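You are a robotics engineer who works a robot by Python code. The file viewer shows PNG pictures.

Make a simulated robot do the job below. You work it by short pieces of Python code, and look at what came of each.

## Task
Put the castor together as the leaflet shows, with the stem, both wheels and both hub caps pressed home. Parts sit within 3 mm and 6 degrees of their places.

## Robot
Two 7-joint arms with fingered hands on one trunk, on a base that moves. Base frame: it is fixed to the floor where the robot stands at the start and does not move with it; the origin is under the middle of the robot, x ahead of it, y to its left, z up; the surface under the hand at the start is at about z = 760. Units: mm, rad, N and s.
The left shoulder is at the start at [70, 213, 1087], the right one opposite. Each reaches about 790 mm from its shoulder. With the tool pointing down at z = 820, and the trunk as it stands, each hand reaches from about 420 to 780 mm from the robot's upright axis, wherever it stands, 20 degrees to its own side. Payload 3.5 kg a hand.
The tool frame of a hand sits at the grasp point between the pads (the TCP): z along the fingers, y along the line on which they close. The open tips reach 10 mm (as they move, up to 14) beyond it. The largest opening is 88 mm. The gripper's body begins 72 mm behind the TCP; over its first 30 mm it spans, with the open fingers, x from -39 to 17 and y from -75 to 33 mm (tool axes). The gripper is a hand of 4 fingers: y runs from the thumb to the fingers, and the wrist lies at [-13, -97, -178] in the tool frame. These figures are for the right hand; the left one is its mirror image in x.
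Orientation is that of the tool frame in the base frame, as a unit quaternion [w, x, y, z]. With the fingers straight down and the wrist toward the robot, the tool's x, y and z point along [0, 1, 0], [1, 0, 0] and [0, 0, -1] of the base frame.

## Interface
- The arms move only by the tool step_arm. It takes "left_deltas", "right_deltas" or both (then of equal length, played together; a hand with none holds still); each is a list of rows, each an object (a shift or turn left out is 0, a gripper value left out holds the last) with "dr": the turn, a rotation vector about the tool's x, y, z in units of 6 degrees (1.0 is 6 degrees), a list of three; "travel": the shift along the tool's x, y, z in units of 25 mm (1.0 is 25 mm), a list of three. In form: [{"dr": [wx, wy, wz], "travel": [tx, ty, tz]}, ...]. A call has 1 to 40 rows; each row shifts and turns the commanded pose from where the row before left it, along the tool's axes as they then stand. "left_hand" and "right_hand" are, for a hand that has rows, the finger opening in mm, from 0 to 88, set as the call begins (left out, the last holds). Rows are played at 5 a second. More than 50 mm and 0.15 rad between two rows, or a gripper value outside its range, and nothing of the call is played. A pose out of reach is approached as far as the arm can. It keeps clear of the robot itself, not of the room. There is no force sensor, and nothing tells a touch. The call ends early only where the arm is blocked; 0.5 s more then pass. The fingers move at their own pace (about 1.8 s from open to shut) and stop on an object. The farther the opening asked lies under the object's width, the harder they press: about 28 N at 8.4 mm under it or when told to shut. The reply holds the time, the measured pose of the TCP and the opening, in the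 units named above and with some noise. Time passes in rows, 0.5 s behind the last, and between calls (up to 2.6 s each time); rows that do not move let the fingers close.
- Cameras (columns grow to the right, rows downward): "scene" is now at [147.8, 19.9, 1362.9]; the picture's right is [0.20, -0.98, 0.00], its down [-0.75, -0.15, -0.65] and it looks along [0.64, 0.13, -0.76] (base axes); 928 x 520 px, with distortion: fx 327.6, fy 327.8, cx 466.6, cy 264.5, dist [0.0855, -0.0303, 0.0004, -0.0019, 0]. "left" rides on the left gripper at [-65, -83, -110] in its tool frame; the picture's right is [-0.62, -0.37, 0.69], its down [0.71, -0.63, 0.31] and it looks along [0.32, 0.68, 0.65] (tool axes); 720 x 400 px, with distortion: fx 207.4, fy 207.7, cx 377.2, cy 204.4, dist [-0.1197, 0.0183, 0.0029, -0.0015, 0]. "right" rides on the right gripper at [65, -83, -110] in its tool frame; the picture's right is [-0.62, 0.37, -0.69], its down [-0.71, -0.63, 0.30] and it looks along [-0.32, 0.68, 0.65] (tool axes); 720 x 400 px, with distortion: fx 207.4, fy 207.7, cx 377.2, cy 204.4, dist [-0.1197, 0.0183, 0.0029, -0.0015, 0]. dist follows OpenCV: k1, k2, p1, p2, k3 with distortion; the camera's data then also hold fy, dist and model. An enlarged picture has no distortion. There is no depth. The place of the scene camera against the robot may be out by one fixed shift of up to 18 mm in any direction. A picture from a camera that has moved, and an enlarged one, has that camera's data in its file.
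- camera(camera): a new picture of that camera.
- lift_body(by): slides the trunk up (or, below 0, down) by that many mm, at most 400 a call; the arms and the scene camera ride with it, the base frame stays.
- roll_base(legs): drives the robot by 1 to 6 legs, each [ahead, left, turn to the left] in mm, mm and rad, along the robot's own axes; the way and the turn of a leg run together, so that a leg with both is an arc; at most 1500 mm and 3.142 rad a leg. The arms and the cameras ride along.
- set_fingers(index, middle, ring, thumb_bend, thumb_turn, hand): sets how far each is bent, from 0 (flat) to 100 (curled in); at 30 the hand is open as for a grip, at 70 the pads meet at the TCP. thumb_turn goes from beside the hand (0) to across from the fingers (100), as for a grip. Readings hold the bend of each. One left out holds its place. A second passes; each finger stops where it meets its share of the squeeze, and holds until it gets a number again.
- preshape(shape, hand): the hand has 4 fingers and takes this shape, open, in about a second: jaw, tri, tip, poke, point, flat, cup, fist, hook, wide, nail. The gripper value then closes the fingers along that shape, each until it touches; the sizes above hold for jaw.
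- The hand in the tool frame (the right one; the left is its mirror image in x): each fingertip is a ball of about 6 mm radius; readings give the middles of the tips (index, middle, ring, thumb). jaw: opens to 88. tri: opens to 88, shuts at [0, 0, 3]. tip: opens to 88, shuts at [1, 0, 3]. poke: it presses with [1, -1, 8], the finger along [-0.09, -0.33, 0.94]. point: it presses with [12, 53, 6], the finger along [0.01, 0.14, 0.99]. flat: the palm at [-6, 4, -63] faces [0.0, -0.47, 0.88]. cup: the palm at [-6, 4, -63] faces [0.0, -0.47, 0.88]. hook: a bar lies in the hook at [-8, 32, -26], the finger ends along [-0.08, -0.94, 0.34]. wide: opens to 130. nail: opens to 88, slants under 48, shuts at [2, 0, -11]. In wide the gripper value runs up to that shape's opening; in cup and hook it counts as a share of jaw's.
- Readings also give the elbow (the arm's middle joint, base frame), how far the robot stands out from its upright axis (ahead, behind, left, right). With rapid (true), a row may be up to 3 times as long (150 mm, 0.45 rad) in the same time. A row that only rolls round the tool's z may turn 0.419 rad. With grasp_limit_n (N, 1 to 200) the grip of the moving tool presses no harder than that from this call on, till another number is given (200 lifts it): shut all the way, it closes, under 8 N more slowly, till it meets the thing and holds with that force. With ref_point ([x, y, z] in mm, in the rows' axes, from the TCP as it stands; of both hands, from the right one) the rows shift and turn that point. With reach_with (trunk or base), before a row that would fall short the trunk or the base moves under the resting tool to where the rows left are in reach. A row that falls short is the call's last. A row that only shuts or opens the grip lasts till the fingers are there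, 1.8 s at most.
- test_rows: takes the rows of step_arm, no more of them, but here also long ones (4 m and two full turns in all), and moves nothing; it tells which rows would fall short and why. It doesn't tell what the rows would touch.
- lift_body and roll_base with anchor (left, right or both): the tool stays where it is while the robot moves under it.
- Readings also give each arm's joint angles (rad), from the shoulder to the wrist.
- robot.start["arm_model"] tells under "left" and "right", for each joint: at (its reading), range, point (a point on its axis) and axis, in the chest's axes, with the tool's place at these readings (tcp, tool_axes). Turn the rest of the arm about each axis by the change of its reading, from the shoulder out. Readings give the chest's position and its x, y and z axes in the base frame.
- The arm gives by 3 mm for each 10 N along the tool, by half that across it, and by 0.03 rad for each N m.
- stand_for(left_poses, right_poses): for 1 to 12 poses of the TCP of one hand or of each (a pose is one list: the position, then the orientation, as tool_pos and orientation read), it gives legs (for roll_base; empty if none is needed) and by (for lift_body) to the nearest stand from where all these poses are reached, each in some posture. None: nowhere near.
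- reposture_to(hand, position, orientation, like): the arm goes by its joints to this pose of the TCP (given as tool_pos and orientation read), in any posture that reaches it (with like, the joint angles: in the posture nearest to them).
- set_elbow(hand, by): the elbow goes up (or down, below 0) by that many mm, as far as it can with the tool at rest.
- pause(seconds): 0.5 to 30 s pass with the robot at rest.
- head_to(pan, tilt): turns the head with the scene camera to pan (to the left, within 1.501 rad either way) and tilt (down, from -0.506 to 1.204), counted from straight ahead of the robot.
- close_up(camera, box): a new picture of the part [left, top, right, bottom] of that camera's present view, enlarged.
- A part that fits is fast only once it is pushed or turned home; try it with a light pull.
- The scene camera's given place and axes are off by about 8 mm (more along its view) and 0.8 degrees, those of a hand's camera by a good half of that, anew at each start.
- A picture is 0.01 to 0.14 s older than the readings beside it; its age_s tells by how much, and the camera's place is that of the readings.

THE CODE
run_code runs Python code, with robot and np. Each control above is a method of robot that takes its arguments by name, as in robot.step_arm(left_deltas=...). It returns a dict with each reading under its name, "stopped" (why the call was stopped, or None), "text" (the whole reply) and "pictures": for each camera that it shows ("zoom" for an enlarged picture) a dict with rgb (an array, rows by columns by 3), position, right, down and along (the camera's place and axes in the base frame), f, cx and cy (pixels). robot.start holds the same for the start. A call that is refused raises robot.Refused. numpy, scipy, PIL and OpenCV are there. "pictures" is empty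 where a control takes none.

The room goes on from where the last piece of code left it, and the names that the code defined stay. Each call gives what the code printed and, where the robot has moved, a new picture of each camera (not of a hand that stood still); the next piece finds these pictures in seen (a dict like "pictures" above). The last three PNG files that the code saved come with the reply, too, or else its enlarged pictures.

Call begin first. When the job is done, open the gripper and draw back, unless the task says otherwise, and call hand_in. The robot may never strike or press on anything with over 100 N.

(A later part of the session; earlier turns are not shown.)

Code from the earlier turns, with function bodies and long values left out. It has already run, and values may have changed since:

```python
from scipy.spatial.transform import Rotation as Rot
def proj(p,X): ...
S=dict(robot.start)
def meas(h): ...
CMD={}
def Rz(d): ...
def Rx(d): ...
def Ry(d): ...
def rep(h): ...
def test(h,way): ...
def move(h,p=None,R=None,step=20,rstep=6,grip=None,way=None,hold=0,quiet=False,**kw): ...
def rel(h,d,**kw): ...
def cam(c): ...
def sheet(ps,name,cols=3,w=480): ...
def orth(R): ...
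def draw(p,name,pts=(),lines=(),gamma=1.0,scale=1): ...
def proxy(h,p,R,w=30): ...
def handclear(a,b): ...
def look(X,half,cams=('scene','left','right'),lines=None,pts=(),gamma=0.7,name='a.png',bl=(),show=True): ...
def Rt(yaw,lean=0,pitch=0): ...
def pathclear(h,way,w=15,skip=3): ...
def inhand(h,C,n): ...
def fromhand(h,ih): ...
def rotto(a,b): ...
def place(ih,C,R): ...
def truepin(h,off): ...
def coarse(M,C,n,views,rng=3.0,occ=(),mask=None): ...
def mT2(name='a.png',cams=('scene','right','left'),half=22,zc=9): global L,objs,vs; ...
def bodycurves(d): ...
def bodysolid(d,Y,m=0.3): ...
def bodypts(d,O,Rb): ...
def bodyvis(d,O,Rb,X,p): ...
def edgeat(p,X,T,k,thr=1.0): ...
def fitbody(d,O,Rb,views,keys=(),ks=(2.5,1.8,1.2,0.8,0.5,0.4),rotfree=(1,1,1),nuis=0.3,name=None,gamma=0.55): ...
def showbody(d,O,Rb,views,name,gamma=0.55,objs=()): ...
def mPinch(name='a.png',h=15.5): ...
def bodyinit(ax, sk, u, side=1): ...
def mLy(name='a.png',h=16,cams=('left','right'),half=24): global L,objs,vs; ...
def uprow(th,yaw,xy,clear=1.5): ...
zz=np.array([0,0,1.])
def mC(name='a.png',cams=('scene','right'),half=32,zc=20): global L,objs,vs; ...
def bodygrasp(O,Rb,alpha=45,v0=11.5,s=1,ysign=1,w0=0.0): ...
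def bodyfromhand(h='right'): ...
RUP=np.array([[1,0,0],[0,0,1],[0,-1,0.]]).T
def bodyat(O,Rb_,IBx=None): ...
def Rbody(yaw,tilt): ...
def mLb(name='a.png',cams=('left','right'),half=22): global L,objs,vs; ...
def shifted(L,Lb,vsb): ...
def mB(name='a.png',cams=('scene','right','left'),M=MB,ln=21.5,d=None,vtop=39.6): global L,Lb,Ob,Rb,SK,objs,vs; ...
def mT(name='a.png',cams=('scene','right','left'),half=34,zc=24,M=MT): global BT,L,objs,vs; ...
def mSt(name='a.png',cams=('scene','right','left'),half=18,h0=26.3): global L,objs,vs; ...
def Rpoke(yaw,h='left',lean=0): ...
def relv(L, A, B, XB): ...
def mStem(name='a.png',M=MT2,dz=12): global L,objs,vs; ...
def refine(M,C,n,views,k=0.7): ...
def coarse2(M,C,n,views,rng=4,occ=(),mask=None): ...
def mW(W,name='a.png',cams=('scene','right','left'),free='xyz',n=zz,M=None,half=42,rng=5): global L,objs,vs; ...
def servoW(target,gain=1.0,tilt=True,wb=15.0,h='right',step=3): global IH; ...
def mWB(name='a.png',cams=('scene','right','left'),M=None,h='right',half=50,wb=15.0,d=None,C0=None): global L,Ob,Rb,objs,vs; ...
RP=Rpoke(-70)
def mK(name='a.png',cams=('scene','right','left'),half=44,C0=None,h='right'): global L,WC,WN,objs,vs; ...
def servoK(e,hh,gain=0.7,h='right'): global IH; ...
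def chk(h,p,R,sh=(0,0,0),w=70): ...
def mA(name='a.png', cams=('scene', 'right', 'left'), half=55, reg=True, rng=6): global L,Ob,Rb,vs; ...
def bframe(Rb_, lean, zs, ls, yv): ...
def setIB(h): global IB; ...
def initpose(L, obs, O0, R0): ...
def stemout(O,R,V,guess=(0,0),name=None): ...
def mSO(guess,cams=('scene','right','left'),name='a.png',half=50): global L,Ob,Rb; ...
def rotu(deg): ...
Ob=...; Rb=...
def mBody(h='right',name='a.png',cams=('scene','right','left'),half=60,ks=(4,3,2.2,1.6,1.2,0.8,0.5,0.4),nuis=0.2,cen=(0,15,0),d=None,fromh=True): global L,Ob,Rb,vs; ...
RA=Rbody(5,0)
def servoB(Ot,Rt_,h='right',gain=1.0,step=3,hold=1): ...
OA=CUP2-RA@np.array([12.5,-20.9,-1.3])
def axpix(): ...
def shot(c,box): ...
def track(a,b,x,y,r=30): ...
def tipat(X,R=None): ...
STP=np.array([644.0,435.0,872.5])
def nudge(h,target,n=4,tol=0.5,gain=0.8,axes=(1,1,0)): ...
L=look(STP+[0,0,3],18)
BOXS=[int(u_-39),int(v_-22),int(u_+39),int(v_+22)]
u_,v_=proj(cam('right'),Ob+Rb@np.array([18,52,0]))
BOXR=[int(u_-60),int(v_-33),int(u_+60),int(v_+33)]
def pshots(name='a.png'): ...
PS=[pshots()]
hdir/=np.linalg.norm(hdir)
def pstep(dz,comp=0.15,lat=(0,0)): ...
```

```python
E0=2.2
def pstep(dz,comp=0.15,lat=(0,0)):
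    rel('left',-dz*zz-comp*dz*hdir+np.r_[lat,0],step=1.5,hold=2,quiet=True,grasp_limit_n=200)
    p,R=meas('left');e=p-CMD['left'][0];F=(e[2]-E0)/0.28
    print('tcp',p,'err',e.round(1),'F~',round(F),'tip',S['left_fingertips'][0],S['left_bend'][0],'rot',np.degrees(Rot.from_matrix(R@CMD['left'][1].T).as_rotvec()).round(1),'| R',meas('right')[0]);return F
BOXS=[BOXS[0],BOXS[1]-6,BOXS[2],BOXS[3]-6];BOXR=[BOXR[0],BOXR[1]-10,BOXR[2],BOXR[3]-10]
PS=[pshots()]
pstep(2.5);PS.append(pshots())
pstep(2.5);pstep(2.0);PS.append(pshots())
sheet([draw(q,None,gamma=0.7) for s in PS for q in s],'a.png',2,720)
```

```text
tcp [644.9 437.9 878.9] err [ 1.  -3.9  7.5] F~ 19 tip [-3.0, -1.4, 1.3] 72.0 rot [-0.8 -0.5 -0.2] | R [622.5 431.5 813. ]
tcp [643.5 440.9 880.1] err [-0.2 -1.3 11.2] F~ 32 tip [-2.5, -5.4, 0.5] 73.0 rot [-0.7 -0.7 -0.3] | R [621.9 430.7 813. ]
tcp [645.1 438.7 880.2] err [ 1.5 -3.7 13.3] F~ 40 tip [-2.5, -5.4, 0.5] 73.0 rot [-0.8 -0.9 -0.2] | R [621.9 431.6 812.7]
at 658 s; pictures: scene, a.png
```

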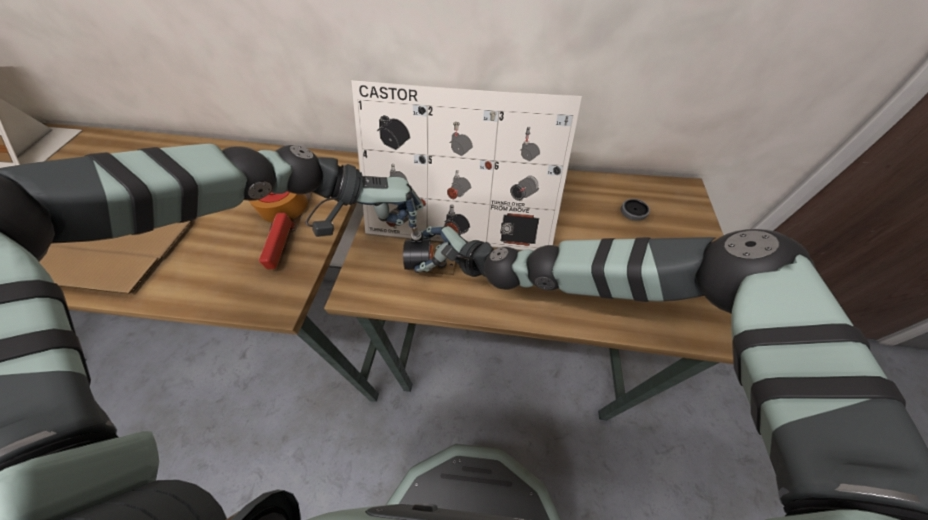

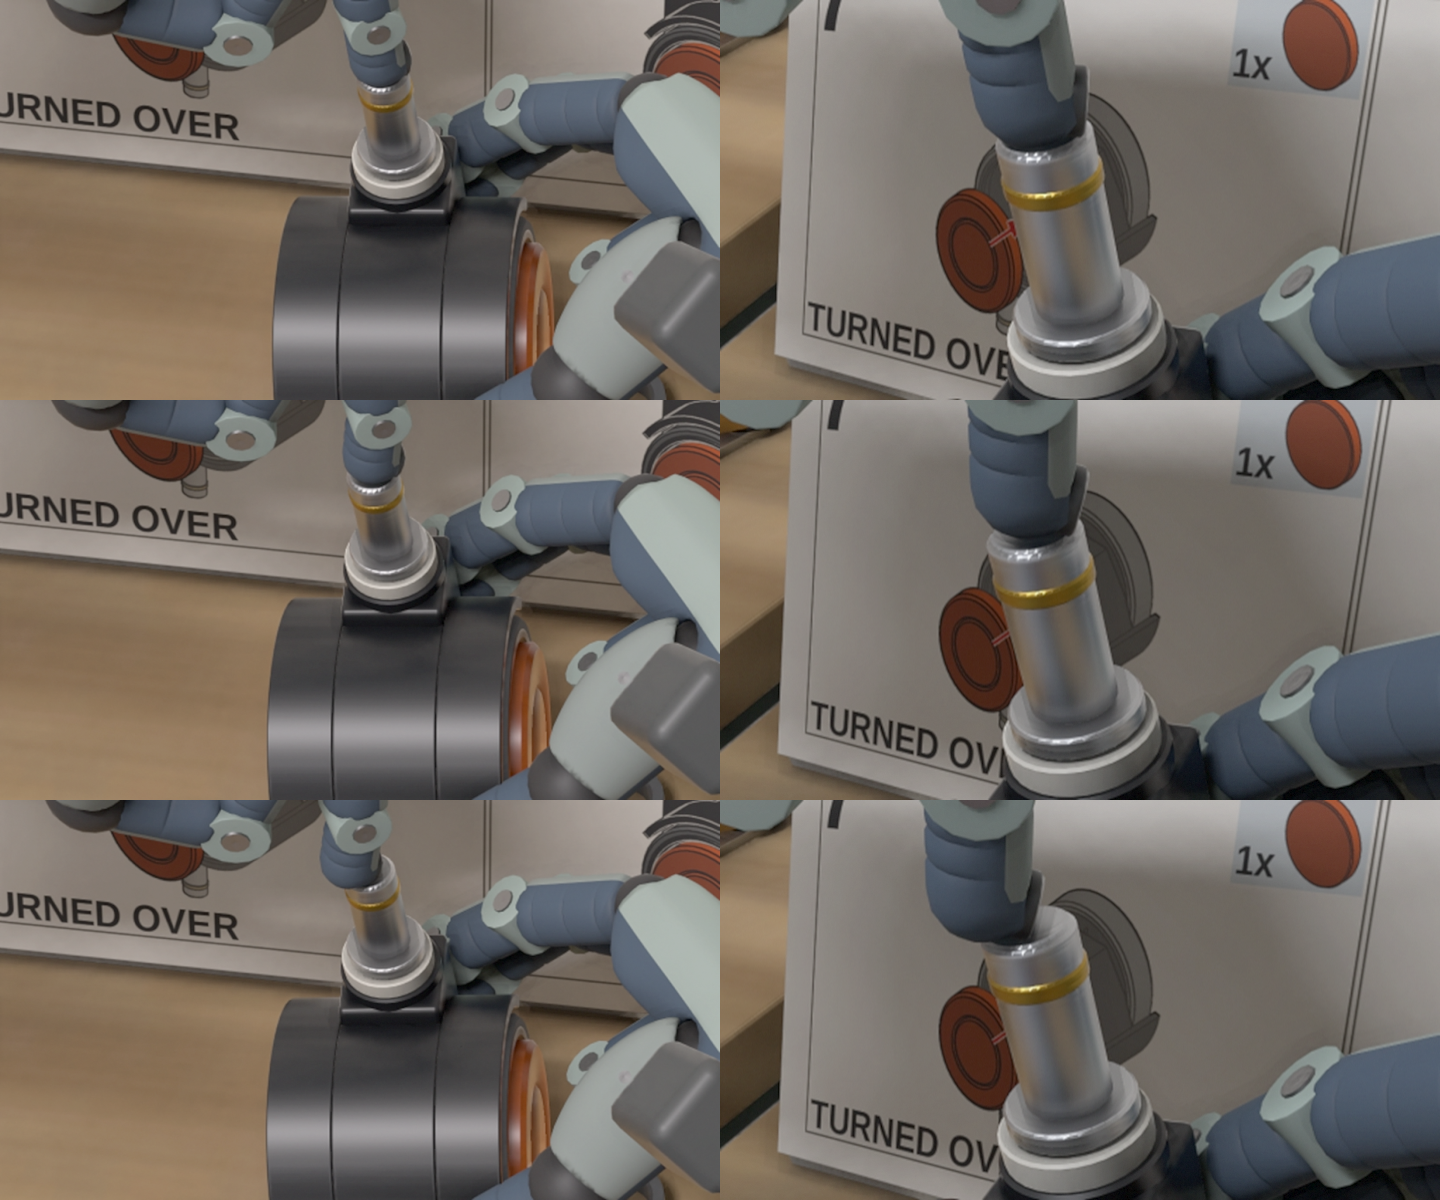

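```python
PS=[]
pstep(-4,0.3);PS.append(pshots())
pstep(-5,0.2);PS.append(pshots())
rel('left',[0,0,16],step=4,hold=1);PS.append(pshots())
sheet([draw(q,None,gamma=0.7) for s in PS for q in s],'b.png',2,720)
mBody(cen=(10,20,0),half=55); setIB('right')
```

```text
tcp [644.1 439.9 879.6] err [ 0.  -1.4  8.7] F~ 23 tip [-3.4, -3.9, 0.1] 72.0 rot [-0.6 -0.3 -0.2] | R [622.1 431.5 812.6]
tcp [644.4 439.9 879.8] err [-0.  -0.5  3.9] F~ 6 tip [-2.0, -1.7, 2.4] 71.0 rot [-0.2 -0.1 -0.2] | R [623.2 430.5 812.8]
left pos [643.8 439.9 894.5] err [-0.62 -0.48  2.63] roterr(base,deg) [-0.34 -0.14  0.15] w 0.1
body O [622.77 432.7  803.22] u [0.996 0.091 0.016] v [-0.016 -0.006  1.   ] w [ 0.091 -0.996 -0.004] inl 405 / 533 shifts [[0.3, -1.2, -0.0], [-0.8, 1.3, 0.7], [0.4, -0.1, -0.7]]
tips in body [[36.5, 13.7, -6.6], [36.2, 0.1, 2.9], [-2.7, 22.1, 58.9], [-36.4, 8.4, 0.3]]
in hand [-7.   0.   6.7] change [ 0.5 -0.6 -0.1] [ 0.3  0.6 -0.1]
at 662 s; pictures: scene, left, b.png, a.png
```

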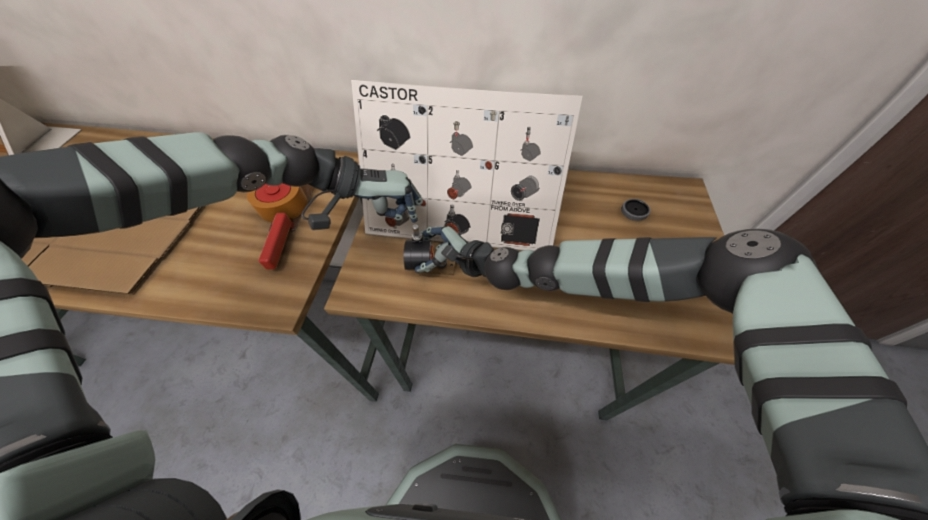

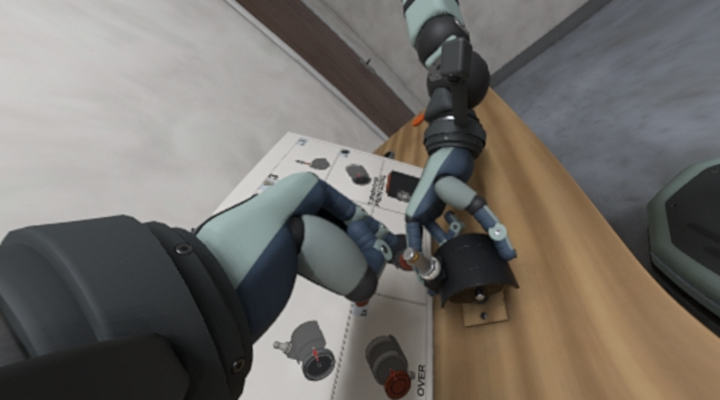

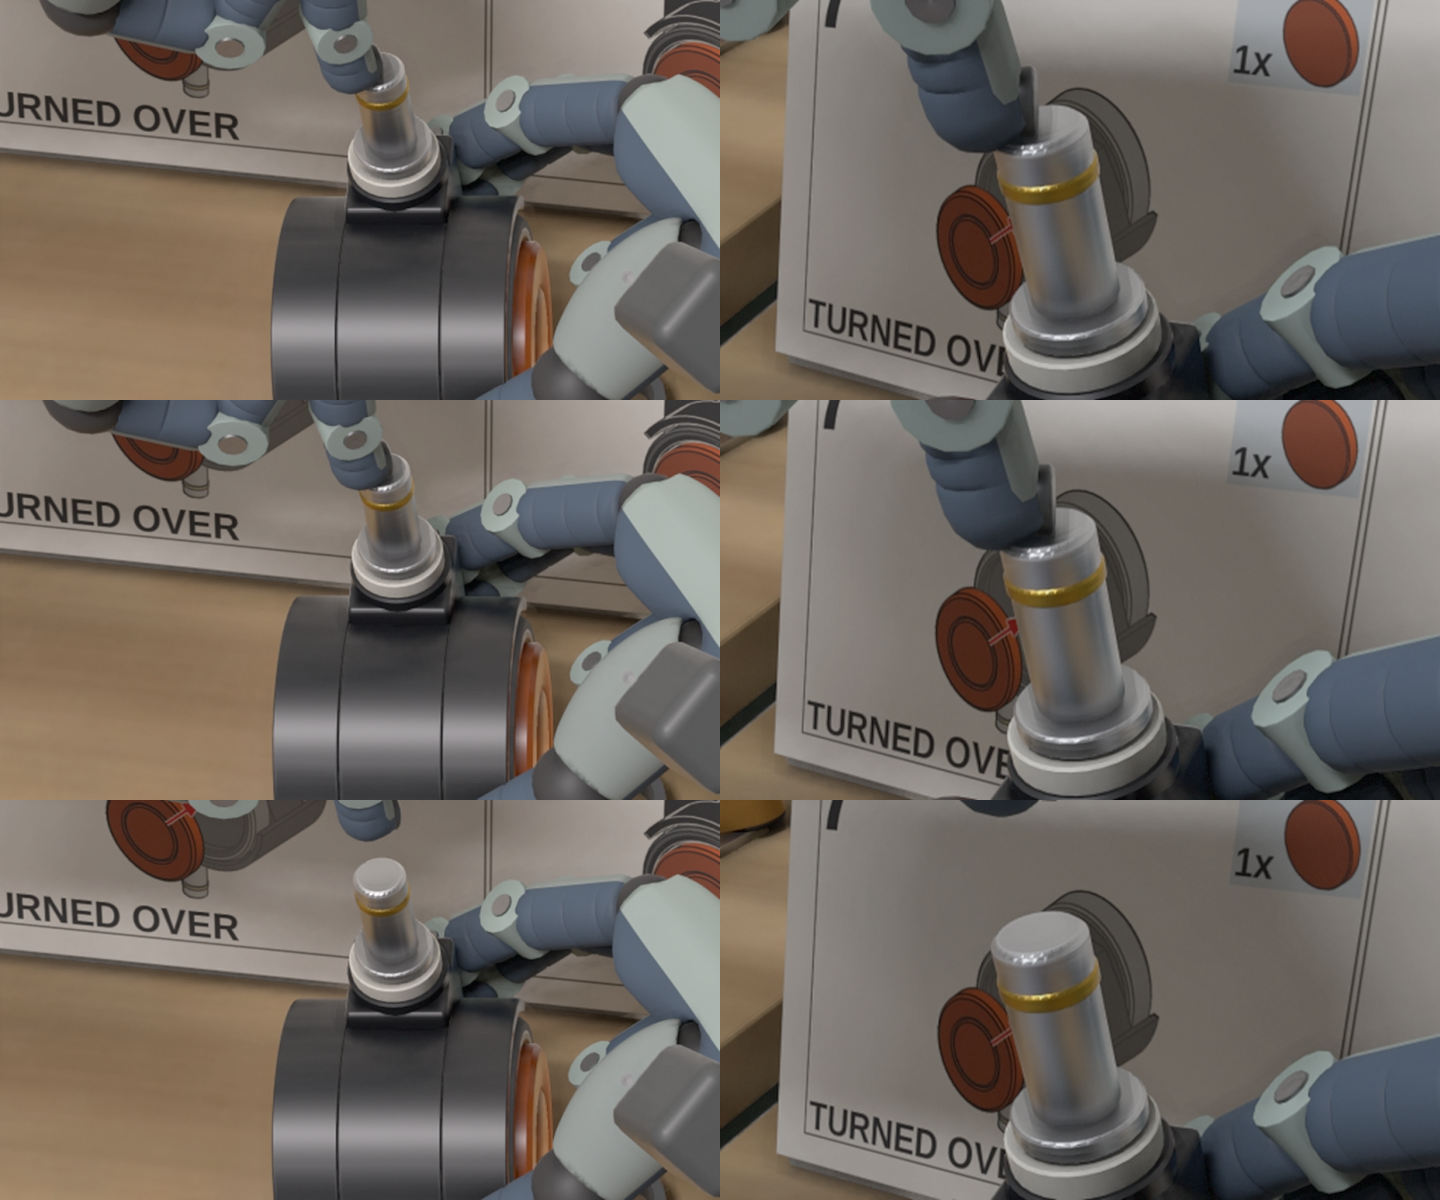

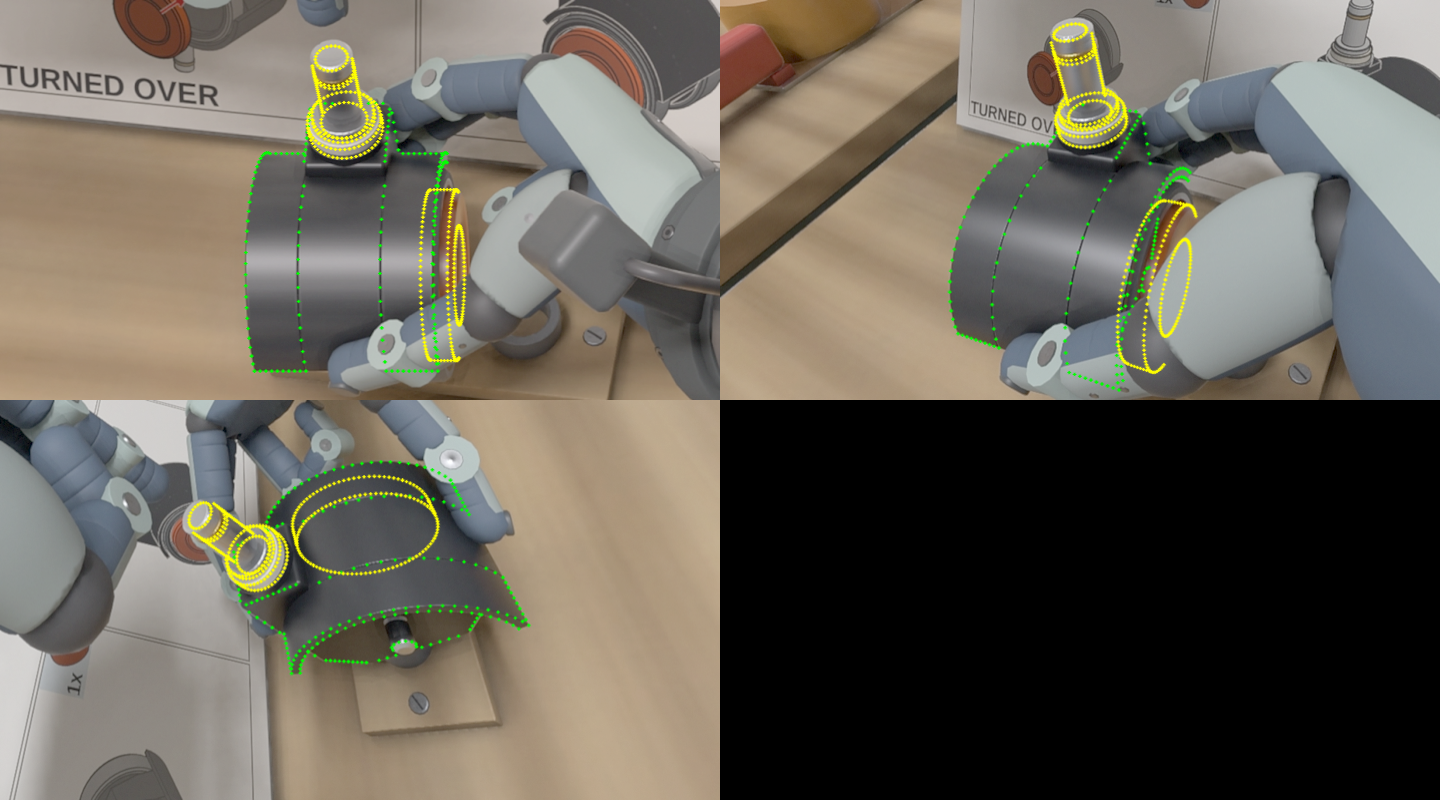

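```python
P0L=CMD['left'][0].copy()
move('left',way=[(P0L+[-0.5,14,0],RP),(P0L+[-0.5,14,-23],RP)],step=5,hold=2)
PS=[pshots()]
for i in range(3):
    rel('left',[0,-2.0,0],step=1,hold=2);PS.append(pshots())
sheet([draw(q,None,gamma=0.7) for s in PS for q in s],'b.png',2,720)
for s in PS[1:]:
    k=PS[0][0]['rgb'].shape[1]/720
    print([track(PS[0][0],s[0],x*k,y*k,r).tolist() for x,y,r in ((385,108,16),(398,205,25),(340,300,40))])
```

```text
left pos [643.7 452.2 869.5] err [-0.22 -2.18  0.63] roterr(base,deg) [-0.35 -0.07 -0.11] w 0.1
left pos [643.6 451.2 872.1] err [-0.32 -1.18  3.23] roterr(base,deg) [-0.37 -0.07 -0.09] w 0.1
left pos [643.4 449.9 870.4] err [-0.52 -0.48  1.53] roterr(base,deg) [-0.37 -0.07 -0.09] w 0.1
left pos [642.8 448.3 870.2] err [-1.12 -0.08  1.33] roterr(base,deg) [-0.37 -0.07 -0.09] w 0.1
[[0.62, 0.07, 1.0], [0.39, 0.06, 1.0], [0.1, 1.49, 1.0]]
[[7.99, 1.35, 0.99], [5.41, 0.83, 0.99], [3.9, -0.09, 1.0]]
[[13.89, -1.21, 0.99], [9.84, -1.19, 0.99], [6.72, -3.73, 1.0]]
at 667 s; pictures: scene, left, b.png
```

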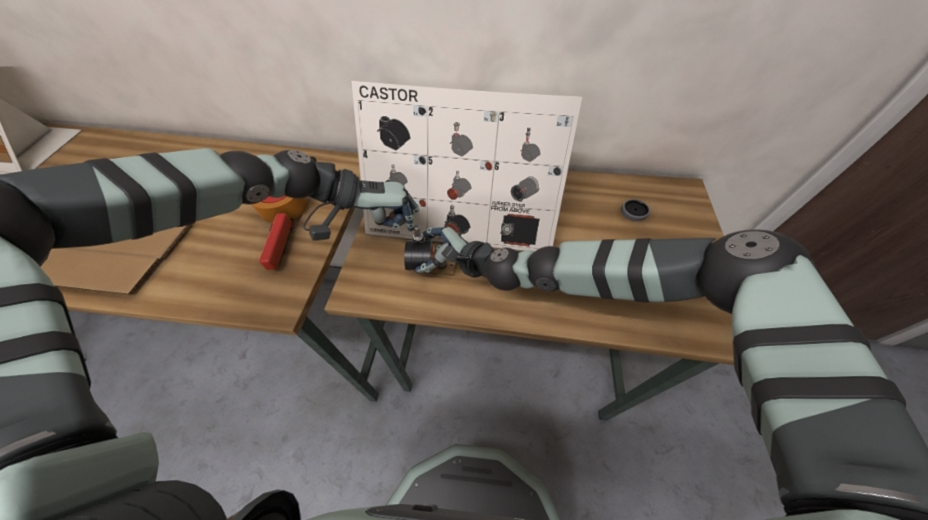

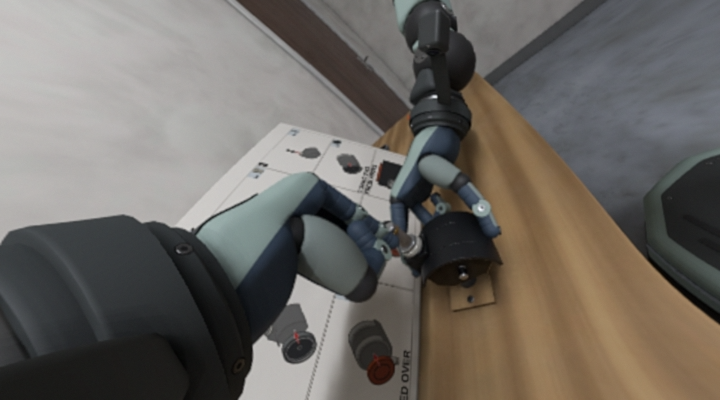

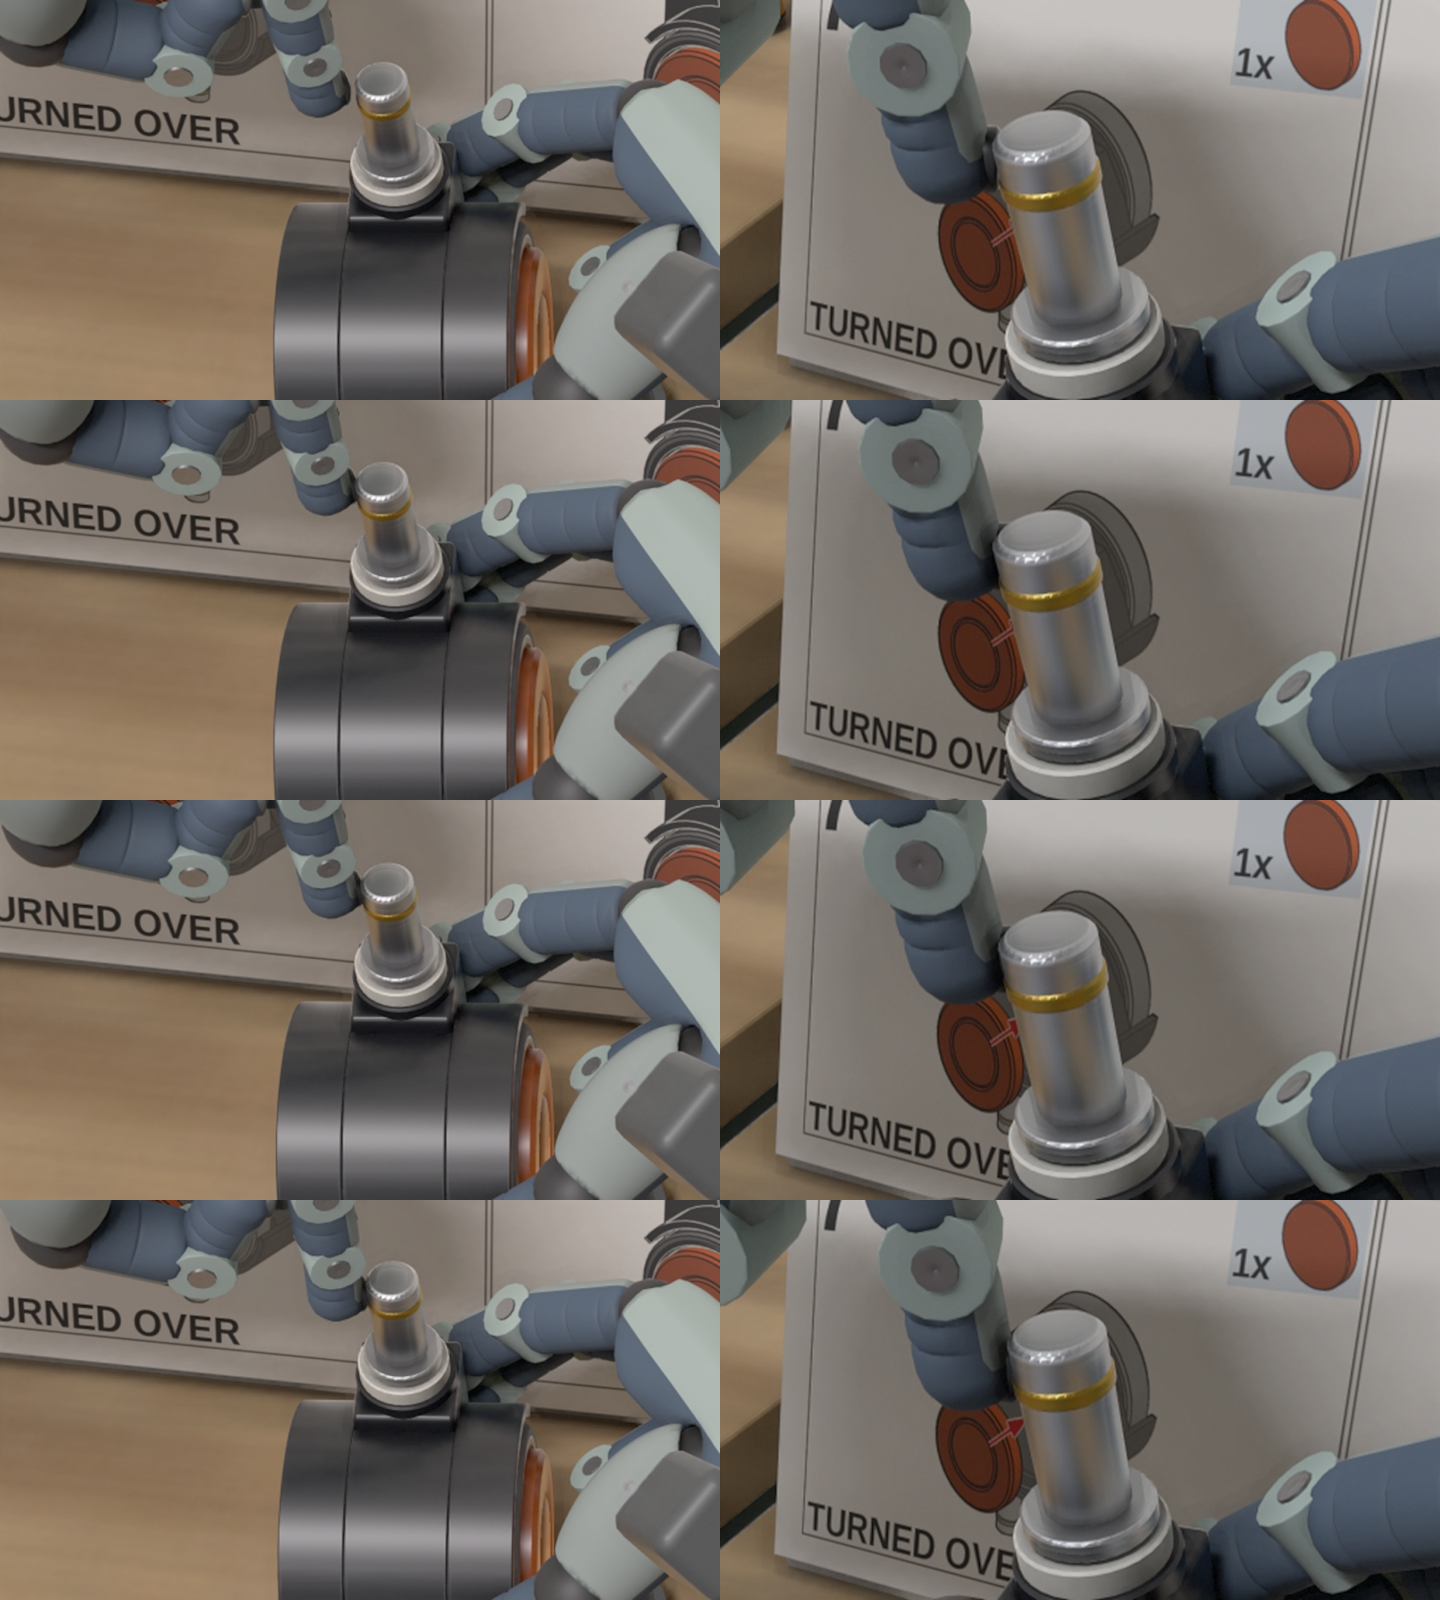

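```python
rel('left',[0,12,0],step=4);move('left',tipat(STP+[-10,40,50]),RP,step=10,hold=1)
def leftv(O,R_,u0=-2,w0=-6,v0=6.6):
    u,v,w=R_.T;return np.array(O,float)+u0*u+v0*v+w0*w,orth(np.stack([-u,-v,w],1))
out=[]
for yaw in (-15,0,15,30,45):
  for tilt in (0,-15,-25):
    for pit in (-30,0,30):
      R_=Rz(yaw)@Rx(-tilt)@Ry(pit)@RUP;O_=np.array([590,330,850.])
      pr,Rr=bodyat(O_,R_);pl,Rl=leftv(O_,R_)
      a=chk('right',pr,Rr,w=60);b=chk('left',pl,Rl,w=75)
      out.append((min(a[1],b[1]),yaw,tilt,pit,a,b))
out.sort(key=lambda o:-o[0])
for o in out[:22]: print(o)
print([o for o in out if o[1:4]==(0,0,0)])
for psi in (0,-10,-20,-30,-45):
    print(psi,[chk('left',[x,y,800],Rt(psi)) for x,y in ((610,250),(610,310),(570,300))])
```

```text
left pos [642.9 461.2 870.5] err [-1.02  0.82  1.63] roterr(base,deg) [-0.37 -0.07 -0.09] w 0.1
left pos [633.1 477.7 926.7] err [-1.176 -0.445  2.14 ] roterr(base,deg) [-0.37 -0.07 -0.09] w 0.1
(0.69, 0, -25, 0, (0.0, 0.69, [61.0, 72.0]), (0.0, 0.75, [46.0, 105.0]))
(0.64, -15, -25, 30, (0.0, 0.64, [47.0, 69.0]), (0.0, 0.68, [53.0, 49.0]))
(0.63, -15, -25, -30, (0.0, 0.63, [7.0, 101.0]), (0.0, 0.68, [45.0, 77.0]))
(0.61, 15, -25, 0, (0.0, 0.88, [61.0, 65.0]), (0.0, 0.61, [46.0, 116.0]))
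(0.6, -15, -15, -30, (0.0, 0.6, [36.0, 105.0]), (0.001, 0.73, [36.0, 74.0]))
(0.6, 0, -15, 0, (0.0, 0.6, [75.0, 75.0]), (0.0, 0.76, [38.0, 101.0]))
(0.59, -15, -15, 30, (0.0, 0.59, [52.0, 71.0]), (0.002, 0.75, [45.0, 37.0]))
(0.58, 15, 0, 0, (0.0, 0.69, [85.0, 74.0]), (0.0, 0.58, [28.0, 103.0]))
(0.58, 15, -15, 0, (0.0, 0.79, [75.0, 68.0]), (0.0, 0.58, [38.0, 111.0]))
(0.57, -15, -25, 0, (0.002, 0.57, [61.0, 81.0]), (0.0, 0.87, [46.0, 94.0]))
(0.56, 0, 0, -30, (0.002, 0.56, [76.0, 100.0]), (0.0, 0.6, [25.0, 77.0]))
(0.54, 0, -15, -30, (0.0, 0.66, [36.0, 94.0]), (0.0, 0.54, [36.0, 83.0]))
(0.53, 0, 0, 0, (0.0, 0.53, [85.0, 80.0]), (0.0, 0.8, [28.0, 96.0]))
(0.53, 0, -25, -30, (0.0, 0.74, [7.0, 90.0]), (0.001, 0.53, [45.0, 87.0]))
(0.5, -15, 0, -30, (0.0, 0.5, [76.0, 109.0]), (0.001, 0.83, [25.0, 71.0]))
(0.49, -15, -15, 0, (0.001, 0.49, [75.0, 84.0]), (0.001, 0.94, [38.0, 92.0]))
(0.43, -15, 0, 0, (0.0, 0.43, [85.0, 89.0]), (0.0, 1.04, [28.0, 74.0]))
(0.42, 15, 0, -30, (0.0, 0.69, [76.0, 93.0]), (0.0, 0.42, [25.0, 85.0]))
(0.41, 15, -25, -30, (0.0, 0.87, [7.0, 81.0]), (0.001, 0.41, [45.0, 98.0]))
(0.39, 15, -15, -30, (0.001, 0.8, [36.0, 86.0]), (0.0, 0.39, [36.0, 93.0]))
(0.34, 30, -25, -30, (0.001, 0.99, [7.0, 73.0]), (0.001, 0.34, [45.0, 109.0]))
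(0.34, 45, -25, -30, (0.0, 0.87, [7.0, 36.0]), (0.0, 0.34, [45.0, 121.0]))
[(0.53, 0, 0, 0, (0.0, 0.53, [85.0, 80.0]), (0.0, 0.8, [28.0, 96.0]))]
0 [(0.0, 0.34, [52.0, 39.0]), (0.0, 0.49, [52.0, 41.0]), (0.0, 0.42, [52.0, 75.0])]
-10 [(0.0, 0.43, [52.0, 39.0]), (0.0, 0.59, [52.0, 41.0]), (0.001, 0.53, [52.0, 75.0])]
-20 [(0.0, 0.52, [52.0, 40.0]), (0.0, 0.68, [52.0, 42.0]), (0.0, 0.53, [52.0, 76.0])]
-30 [(0.002, 0.6, [52.0, 40.0]), (0.0, 0.68, [52.0, 42.0]), (0.0, 0.54, [52.0, 76.0])]
-45 [(0.0, 0.68, [52.0, 43.0]), (0.002, 0.72, [52.0, 45.0]), (0.0, 0.57, [52.0, 79.0])]
at 670 s; pictures: scene, left
```

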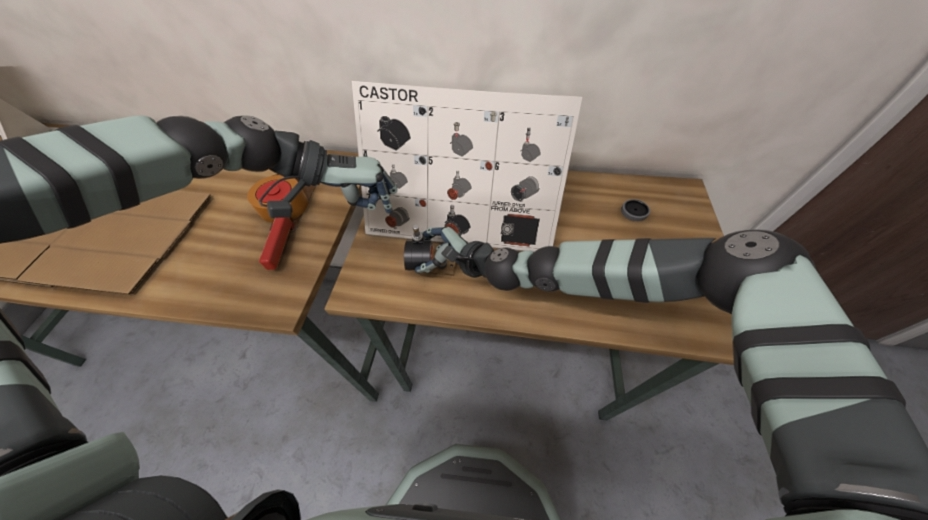

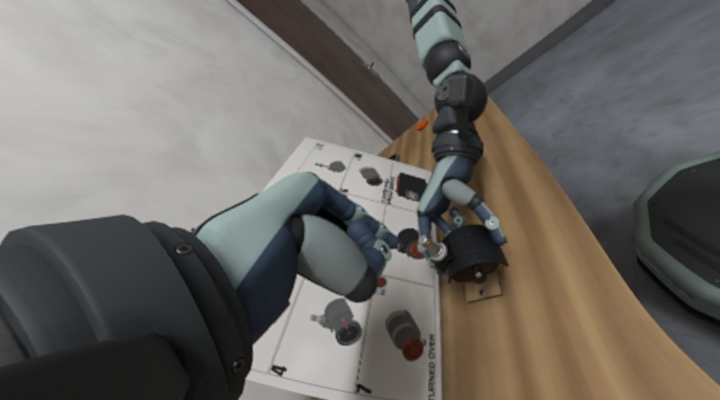

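```python
rel('right',[0,-1,8],step=3,quiet=True)
way=[bodyat(OA+[0,-4,30],RA),bodyat([598,345,835],Rbody(5,10)),bodyat([595,320,825],Rbody(10,55)),bodyat([595,320,815],Rbody(10,92))]
print(pathclear('right',way,60,0));t_=test('right',way);print(t_[:60])
print([handclear(proxy('right',*w_,60),proxy('left',*meas('left'),0)) for w_ in way])
if t_.startswith('every'):
    move('right',way=way,step=8,rstep=4,hold=2)
    print(S['right_fingertips'])
    mBody(cen=(10,25,0),half=55,name='b.png'); setIB('right')
    L=look(Ob+Rb@np.array([20.7,52,0]),24,name='c.png')
```

```text
[[33.0, 33.0], [57.0, 44.0], [59.0, 67.0], [45.0, 69.0]]
right hand would fall short: row 14 (row 14: joint 2, 5 at i
[np.float64(79.36668446166728), np.float64(130.97856457022098), np.float64(120.01921552907243), np.float64(84.49837478966597)]
at 671 s; pictures: scene, right
```

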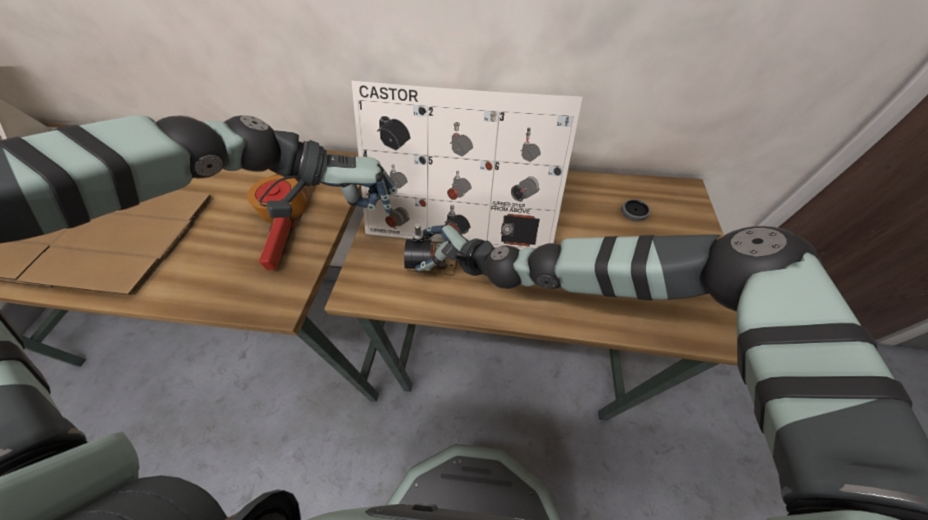

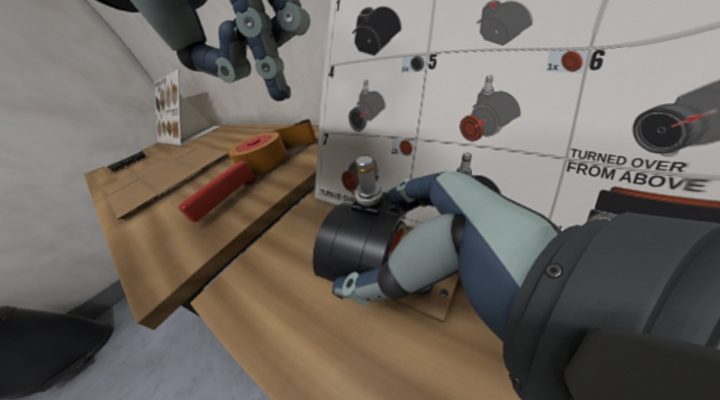

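```python
Ob,Rb=bodyfromhand()
u_,v_=proj(cam('right'),Ob+Rb@np.array([18,48,0]));BOXR2=[int(u_-66),int(v_-37),int(u_+66),int(v_+37)]
ref0=shot('right',BOXR2)
way=[bodyat(OA+[0,-4,30],RA),bodyat([598,345,835],Rbody(10,10)),bodyat([600,330,825],Rbody(40,55)),bodyat([605,325,815],Rbody(80,92))]
print(pathclear('right',way,60,0));t_=test('right',way);print(t_[:60])
print([handclear(proxy('right',*w_,60),proxy('left',*meas('left'),0)) for w_ in way])
if t_.startswith('every'):
    move('right',way=way,step=8,rstep=4,hold=2)
    print(S['right_fingertips'])
    ref1=shot('right',BOXR2)
    sheet([draw(ref0,None,gamma=0.7),draw(ref1,None,gamma=0.7)],'a.png',2,720)
    mBody(cen=(10,25,0),half=55,name='b.png'); setIB('right')
    L=look(Ob+Rb@np.array([20.7,52,0]),24,name='c.png')
```

```text
[[33.0, 33.0], [57.0, 44.0], [59.0, 65.0], [45.0, 74.0]]
every row is in reach
right fingertips at the last pose, as 
[np.float64(79.36668446166728), np.float64(128.45204611199128), np.float64(103.25017042596389), np.float64(107.11038355294453)]
right pos [595.8 327.5 819.1] err [0.252 0.607 2.66 ] roterr(base,deg) [-0.13 -0.17 -0.6 ] w 62.6
[[7.0, 35.6, 3.0], [-7.5, 36.7, 3.1], [-20.9, -3.9, -54.6], [0.0, -36.2, 2.8]]
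body O [606.32 324.63 818.57] u [ 0.153  0.988 -0.029] v [-0.987  0.151 -0.048] w [-0.043  0.036  0.998] inl 224 / 392 shifts [[0.6, 0.4, 0.5], [-0.7, -0.0, -1.1], [0.0, -0.4, 0.6]]
tips in body [[37.1, 13.0, -4.7], [37.4, 0.7, 3.0], [-2.8, 22.8, 58.3], [-35.0, 11.4, -1.8]]
in hand [-8.6 -0.6  6.8] change [-1.5 -0.6  0. ] [-0.6  1.5  1.9]
at 680 s; pictures: scene, right, a.png, b.png, c.png
```

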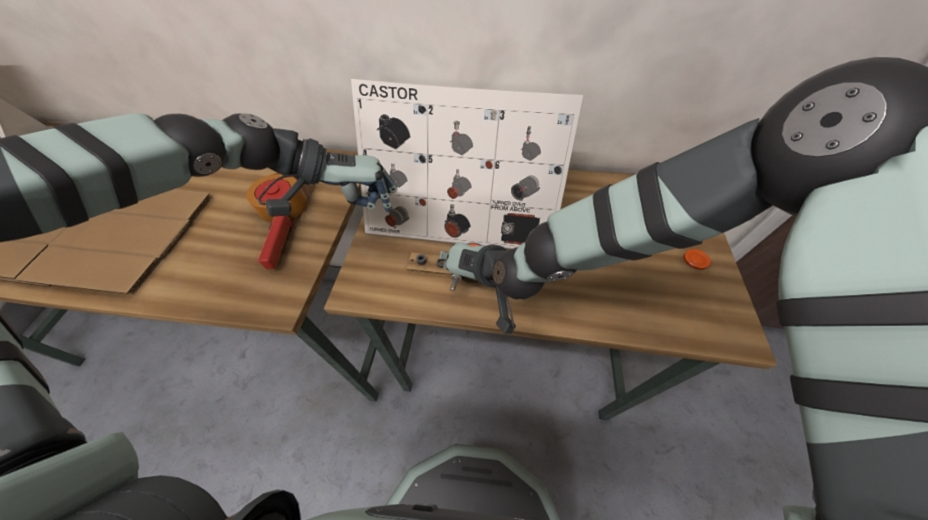

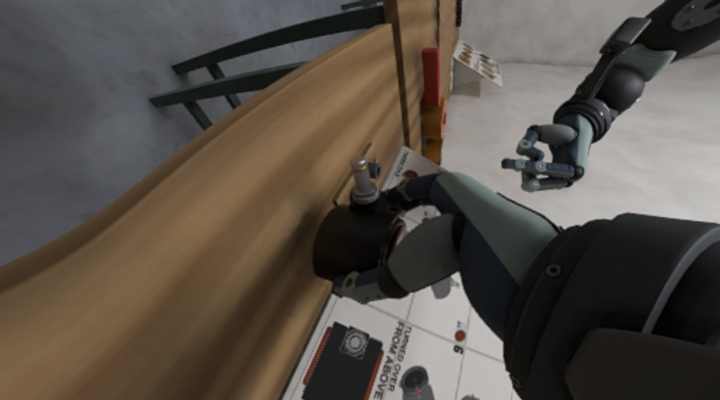

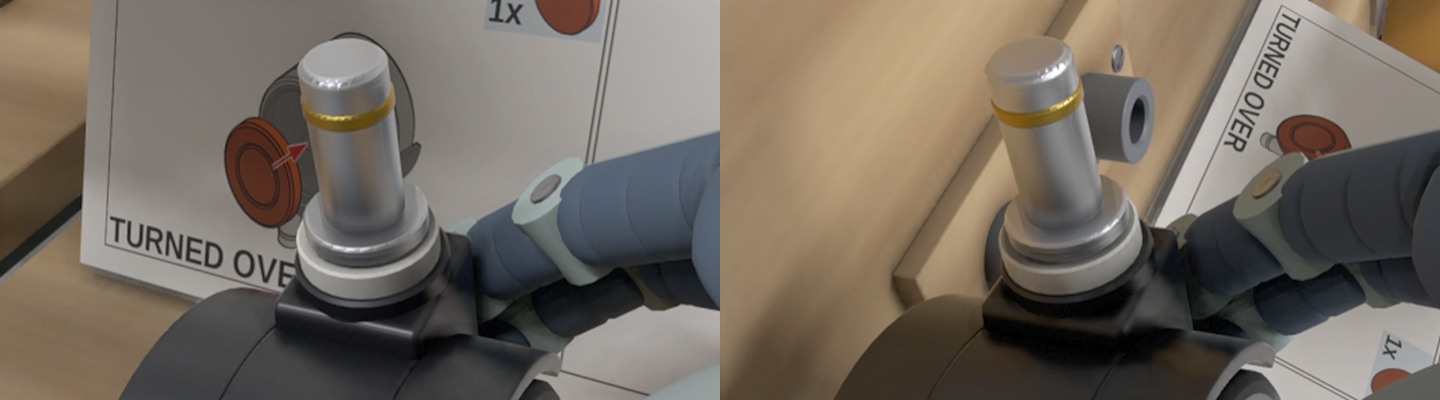

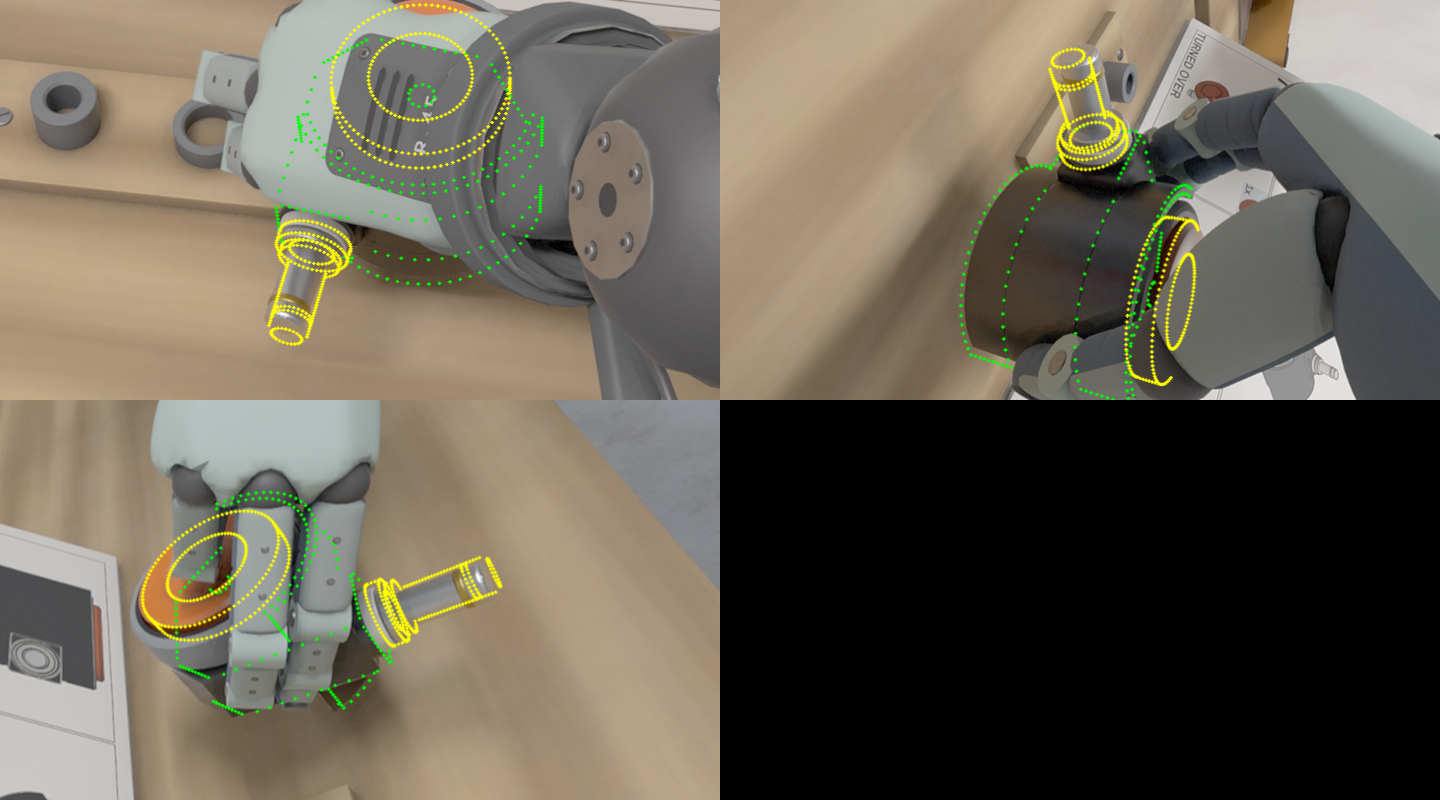

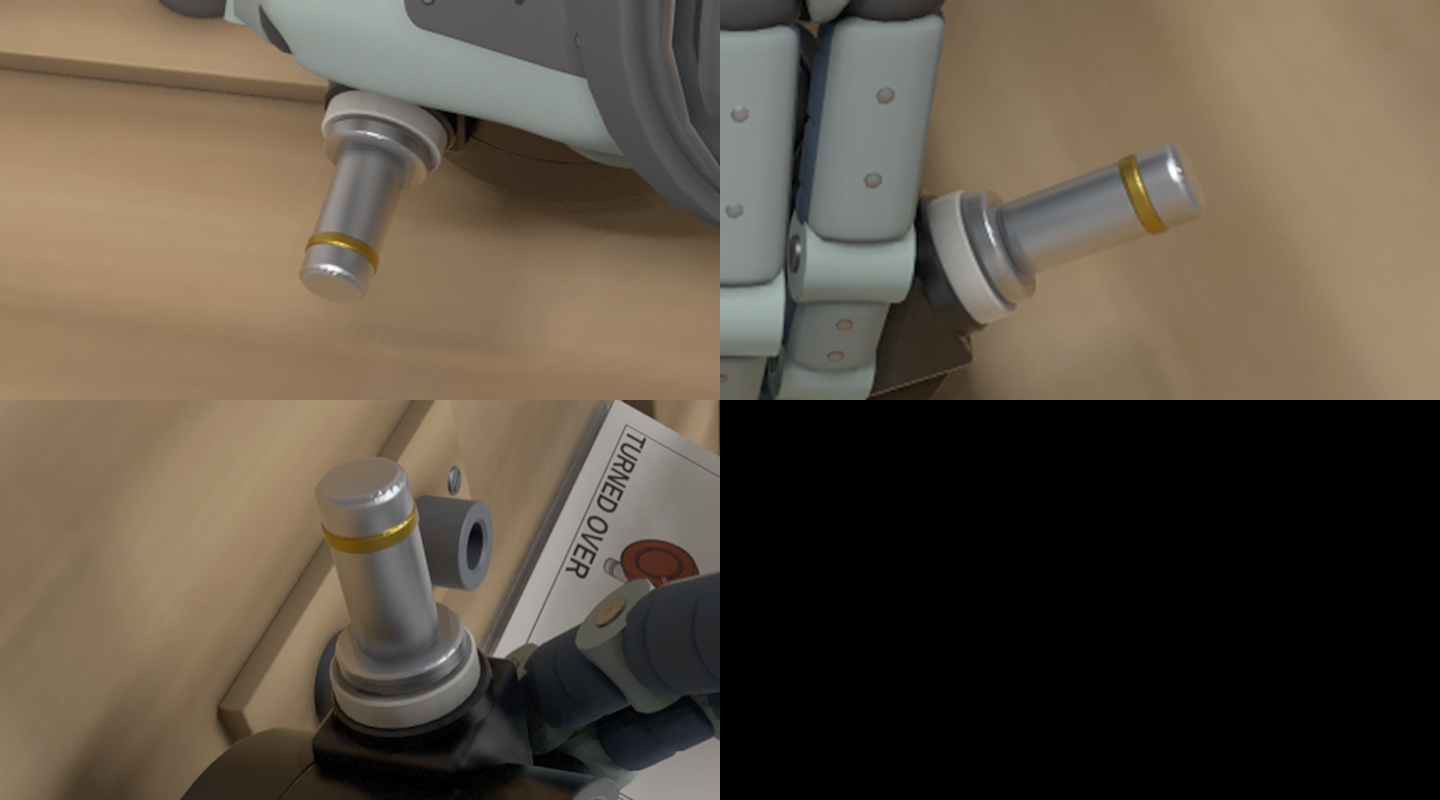

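```python
RH=Rbody(5,-10);OH=np.array([590,310,848.])
way=[bodyat([600,322,830],Rbody(40,50)),bodyat(OH,RH)]
print(pathclear('right',way,60,0));t_=test('right',way);print(t_[:60])
if t_.startswith('every'):
    move('right',way=way,step=8,rstep=4,hold=2)
    mBody(cen=(5,15,0),half=60,name='b.png'); setIB('right')
pl,Rl=leftv(Ob,Rb,u0=-0.5)
wl=[(np.array([590,480,930.]),Rt(-30,-10)),(np.array([580,450,900.]),Rt(-10,-45,-25)),(pl-70*Rl[:,2]+[0,0,5],Rl)]
print(np.degrees(Rot.from_matrix(wl[1][1].T@wl[2][1]).magnitude()),np.degrees(Rot.from_matrix(wl[0][1].T@wl[2][1]).magnitude()))
print(pathclear('left',wl,75,0));t_=test('left',wl+[(pl,Rl)]);print(t_[:300])
print([handclear(proxy('right',*meas('right'),60),proxy('left',*w_,75)) for w_ in wl+[(pl,Rl)]])
```

```text
[[45.0, 75.0], [63.0, 71.0]]
every row is in reach
right fingertips at the last pose, as 
right pos [593.8 307.6 861.3] err [2.333 0.431 2.853] roterr(base,deg) [ 0.25 -0.33 -0.15] w 61.8
body O [592.36 311.79 850.  ] u [ 0.997  0.054 -0.046] v [ 0.057 -0.215  0.975] w [ 0.043 -0.975 -0.217] inl 357 / 522 shifts [[0.0, -1.4, -0.2], [-0.5, 1.4, 0.5], [0.5, -0.1, -0.3]]
tips in body [[35.6, 15.7, -5.3], [36.3, 3.0, 2.5], [-1.6, 26.2, 58.5], [-35.6, 10.8, 0.3]]
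in hand [-8.9 -0.5  8.3] change [-0.3  0.1  1.5] [ 2.4 -2.3 -2.6]
101.12077200815729 132.26663716009318
[[138.0, 107.0], [106.0, 97.0], [56.0, 90.0]]
every row is in reach
left fingertips at the last pose, as now bent (base frame): [[594.0, 313.0, 859.0], [582.0, 352.0, 871.0], [569.0, 359.0, 876.0], [595.0, 348.0, 870.0]]
[np.float64(144.06572702530207), np.float64(103.3414139739544), np.float64(72.10480956280021), np.float64(34.09286655657501)]
at 687 s; pictures: scene, right, b.png
```

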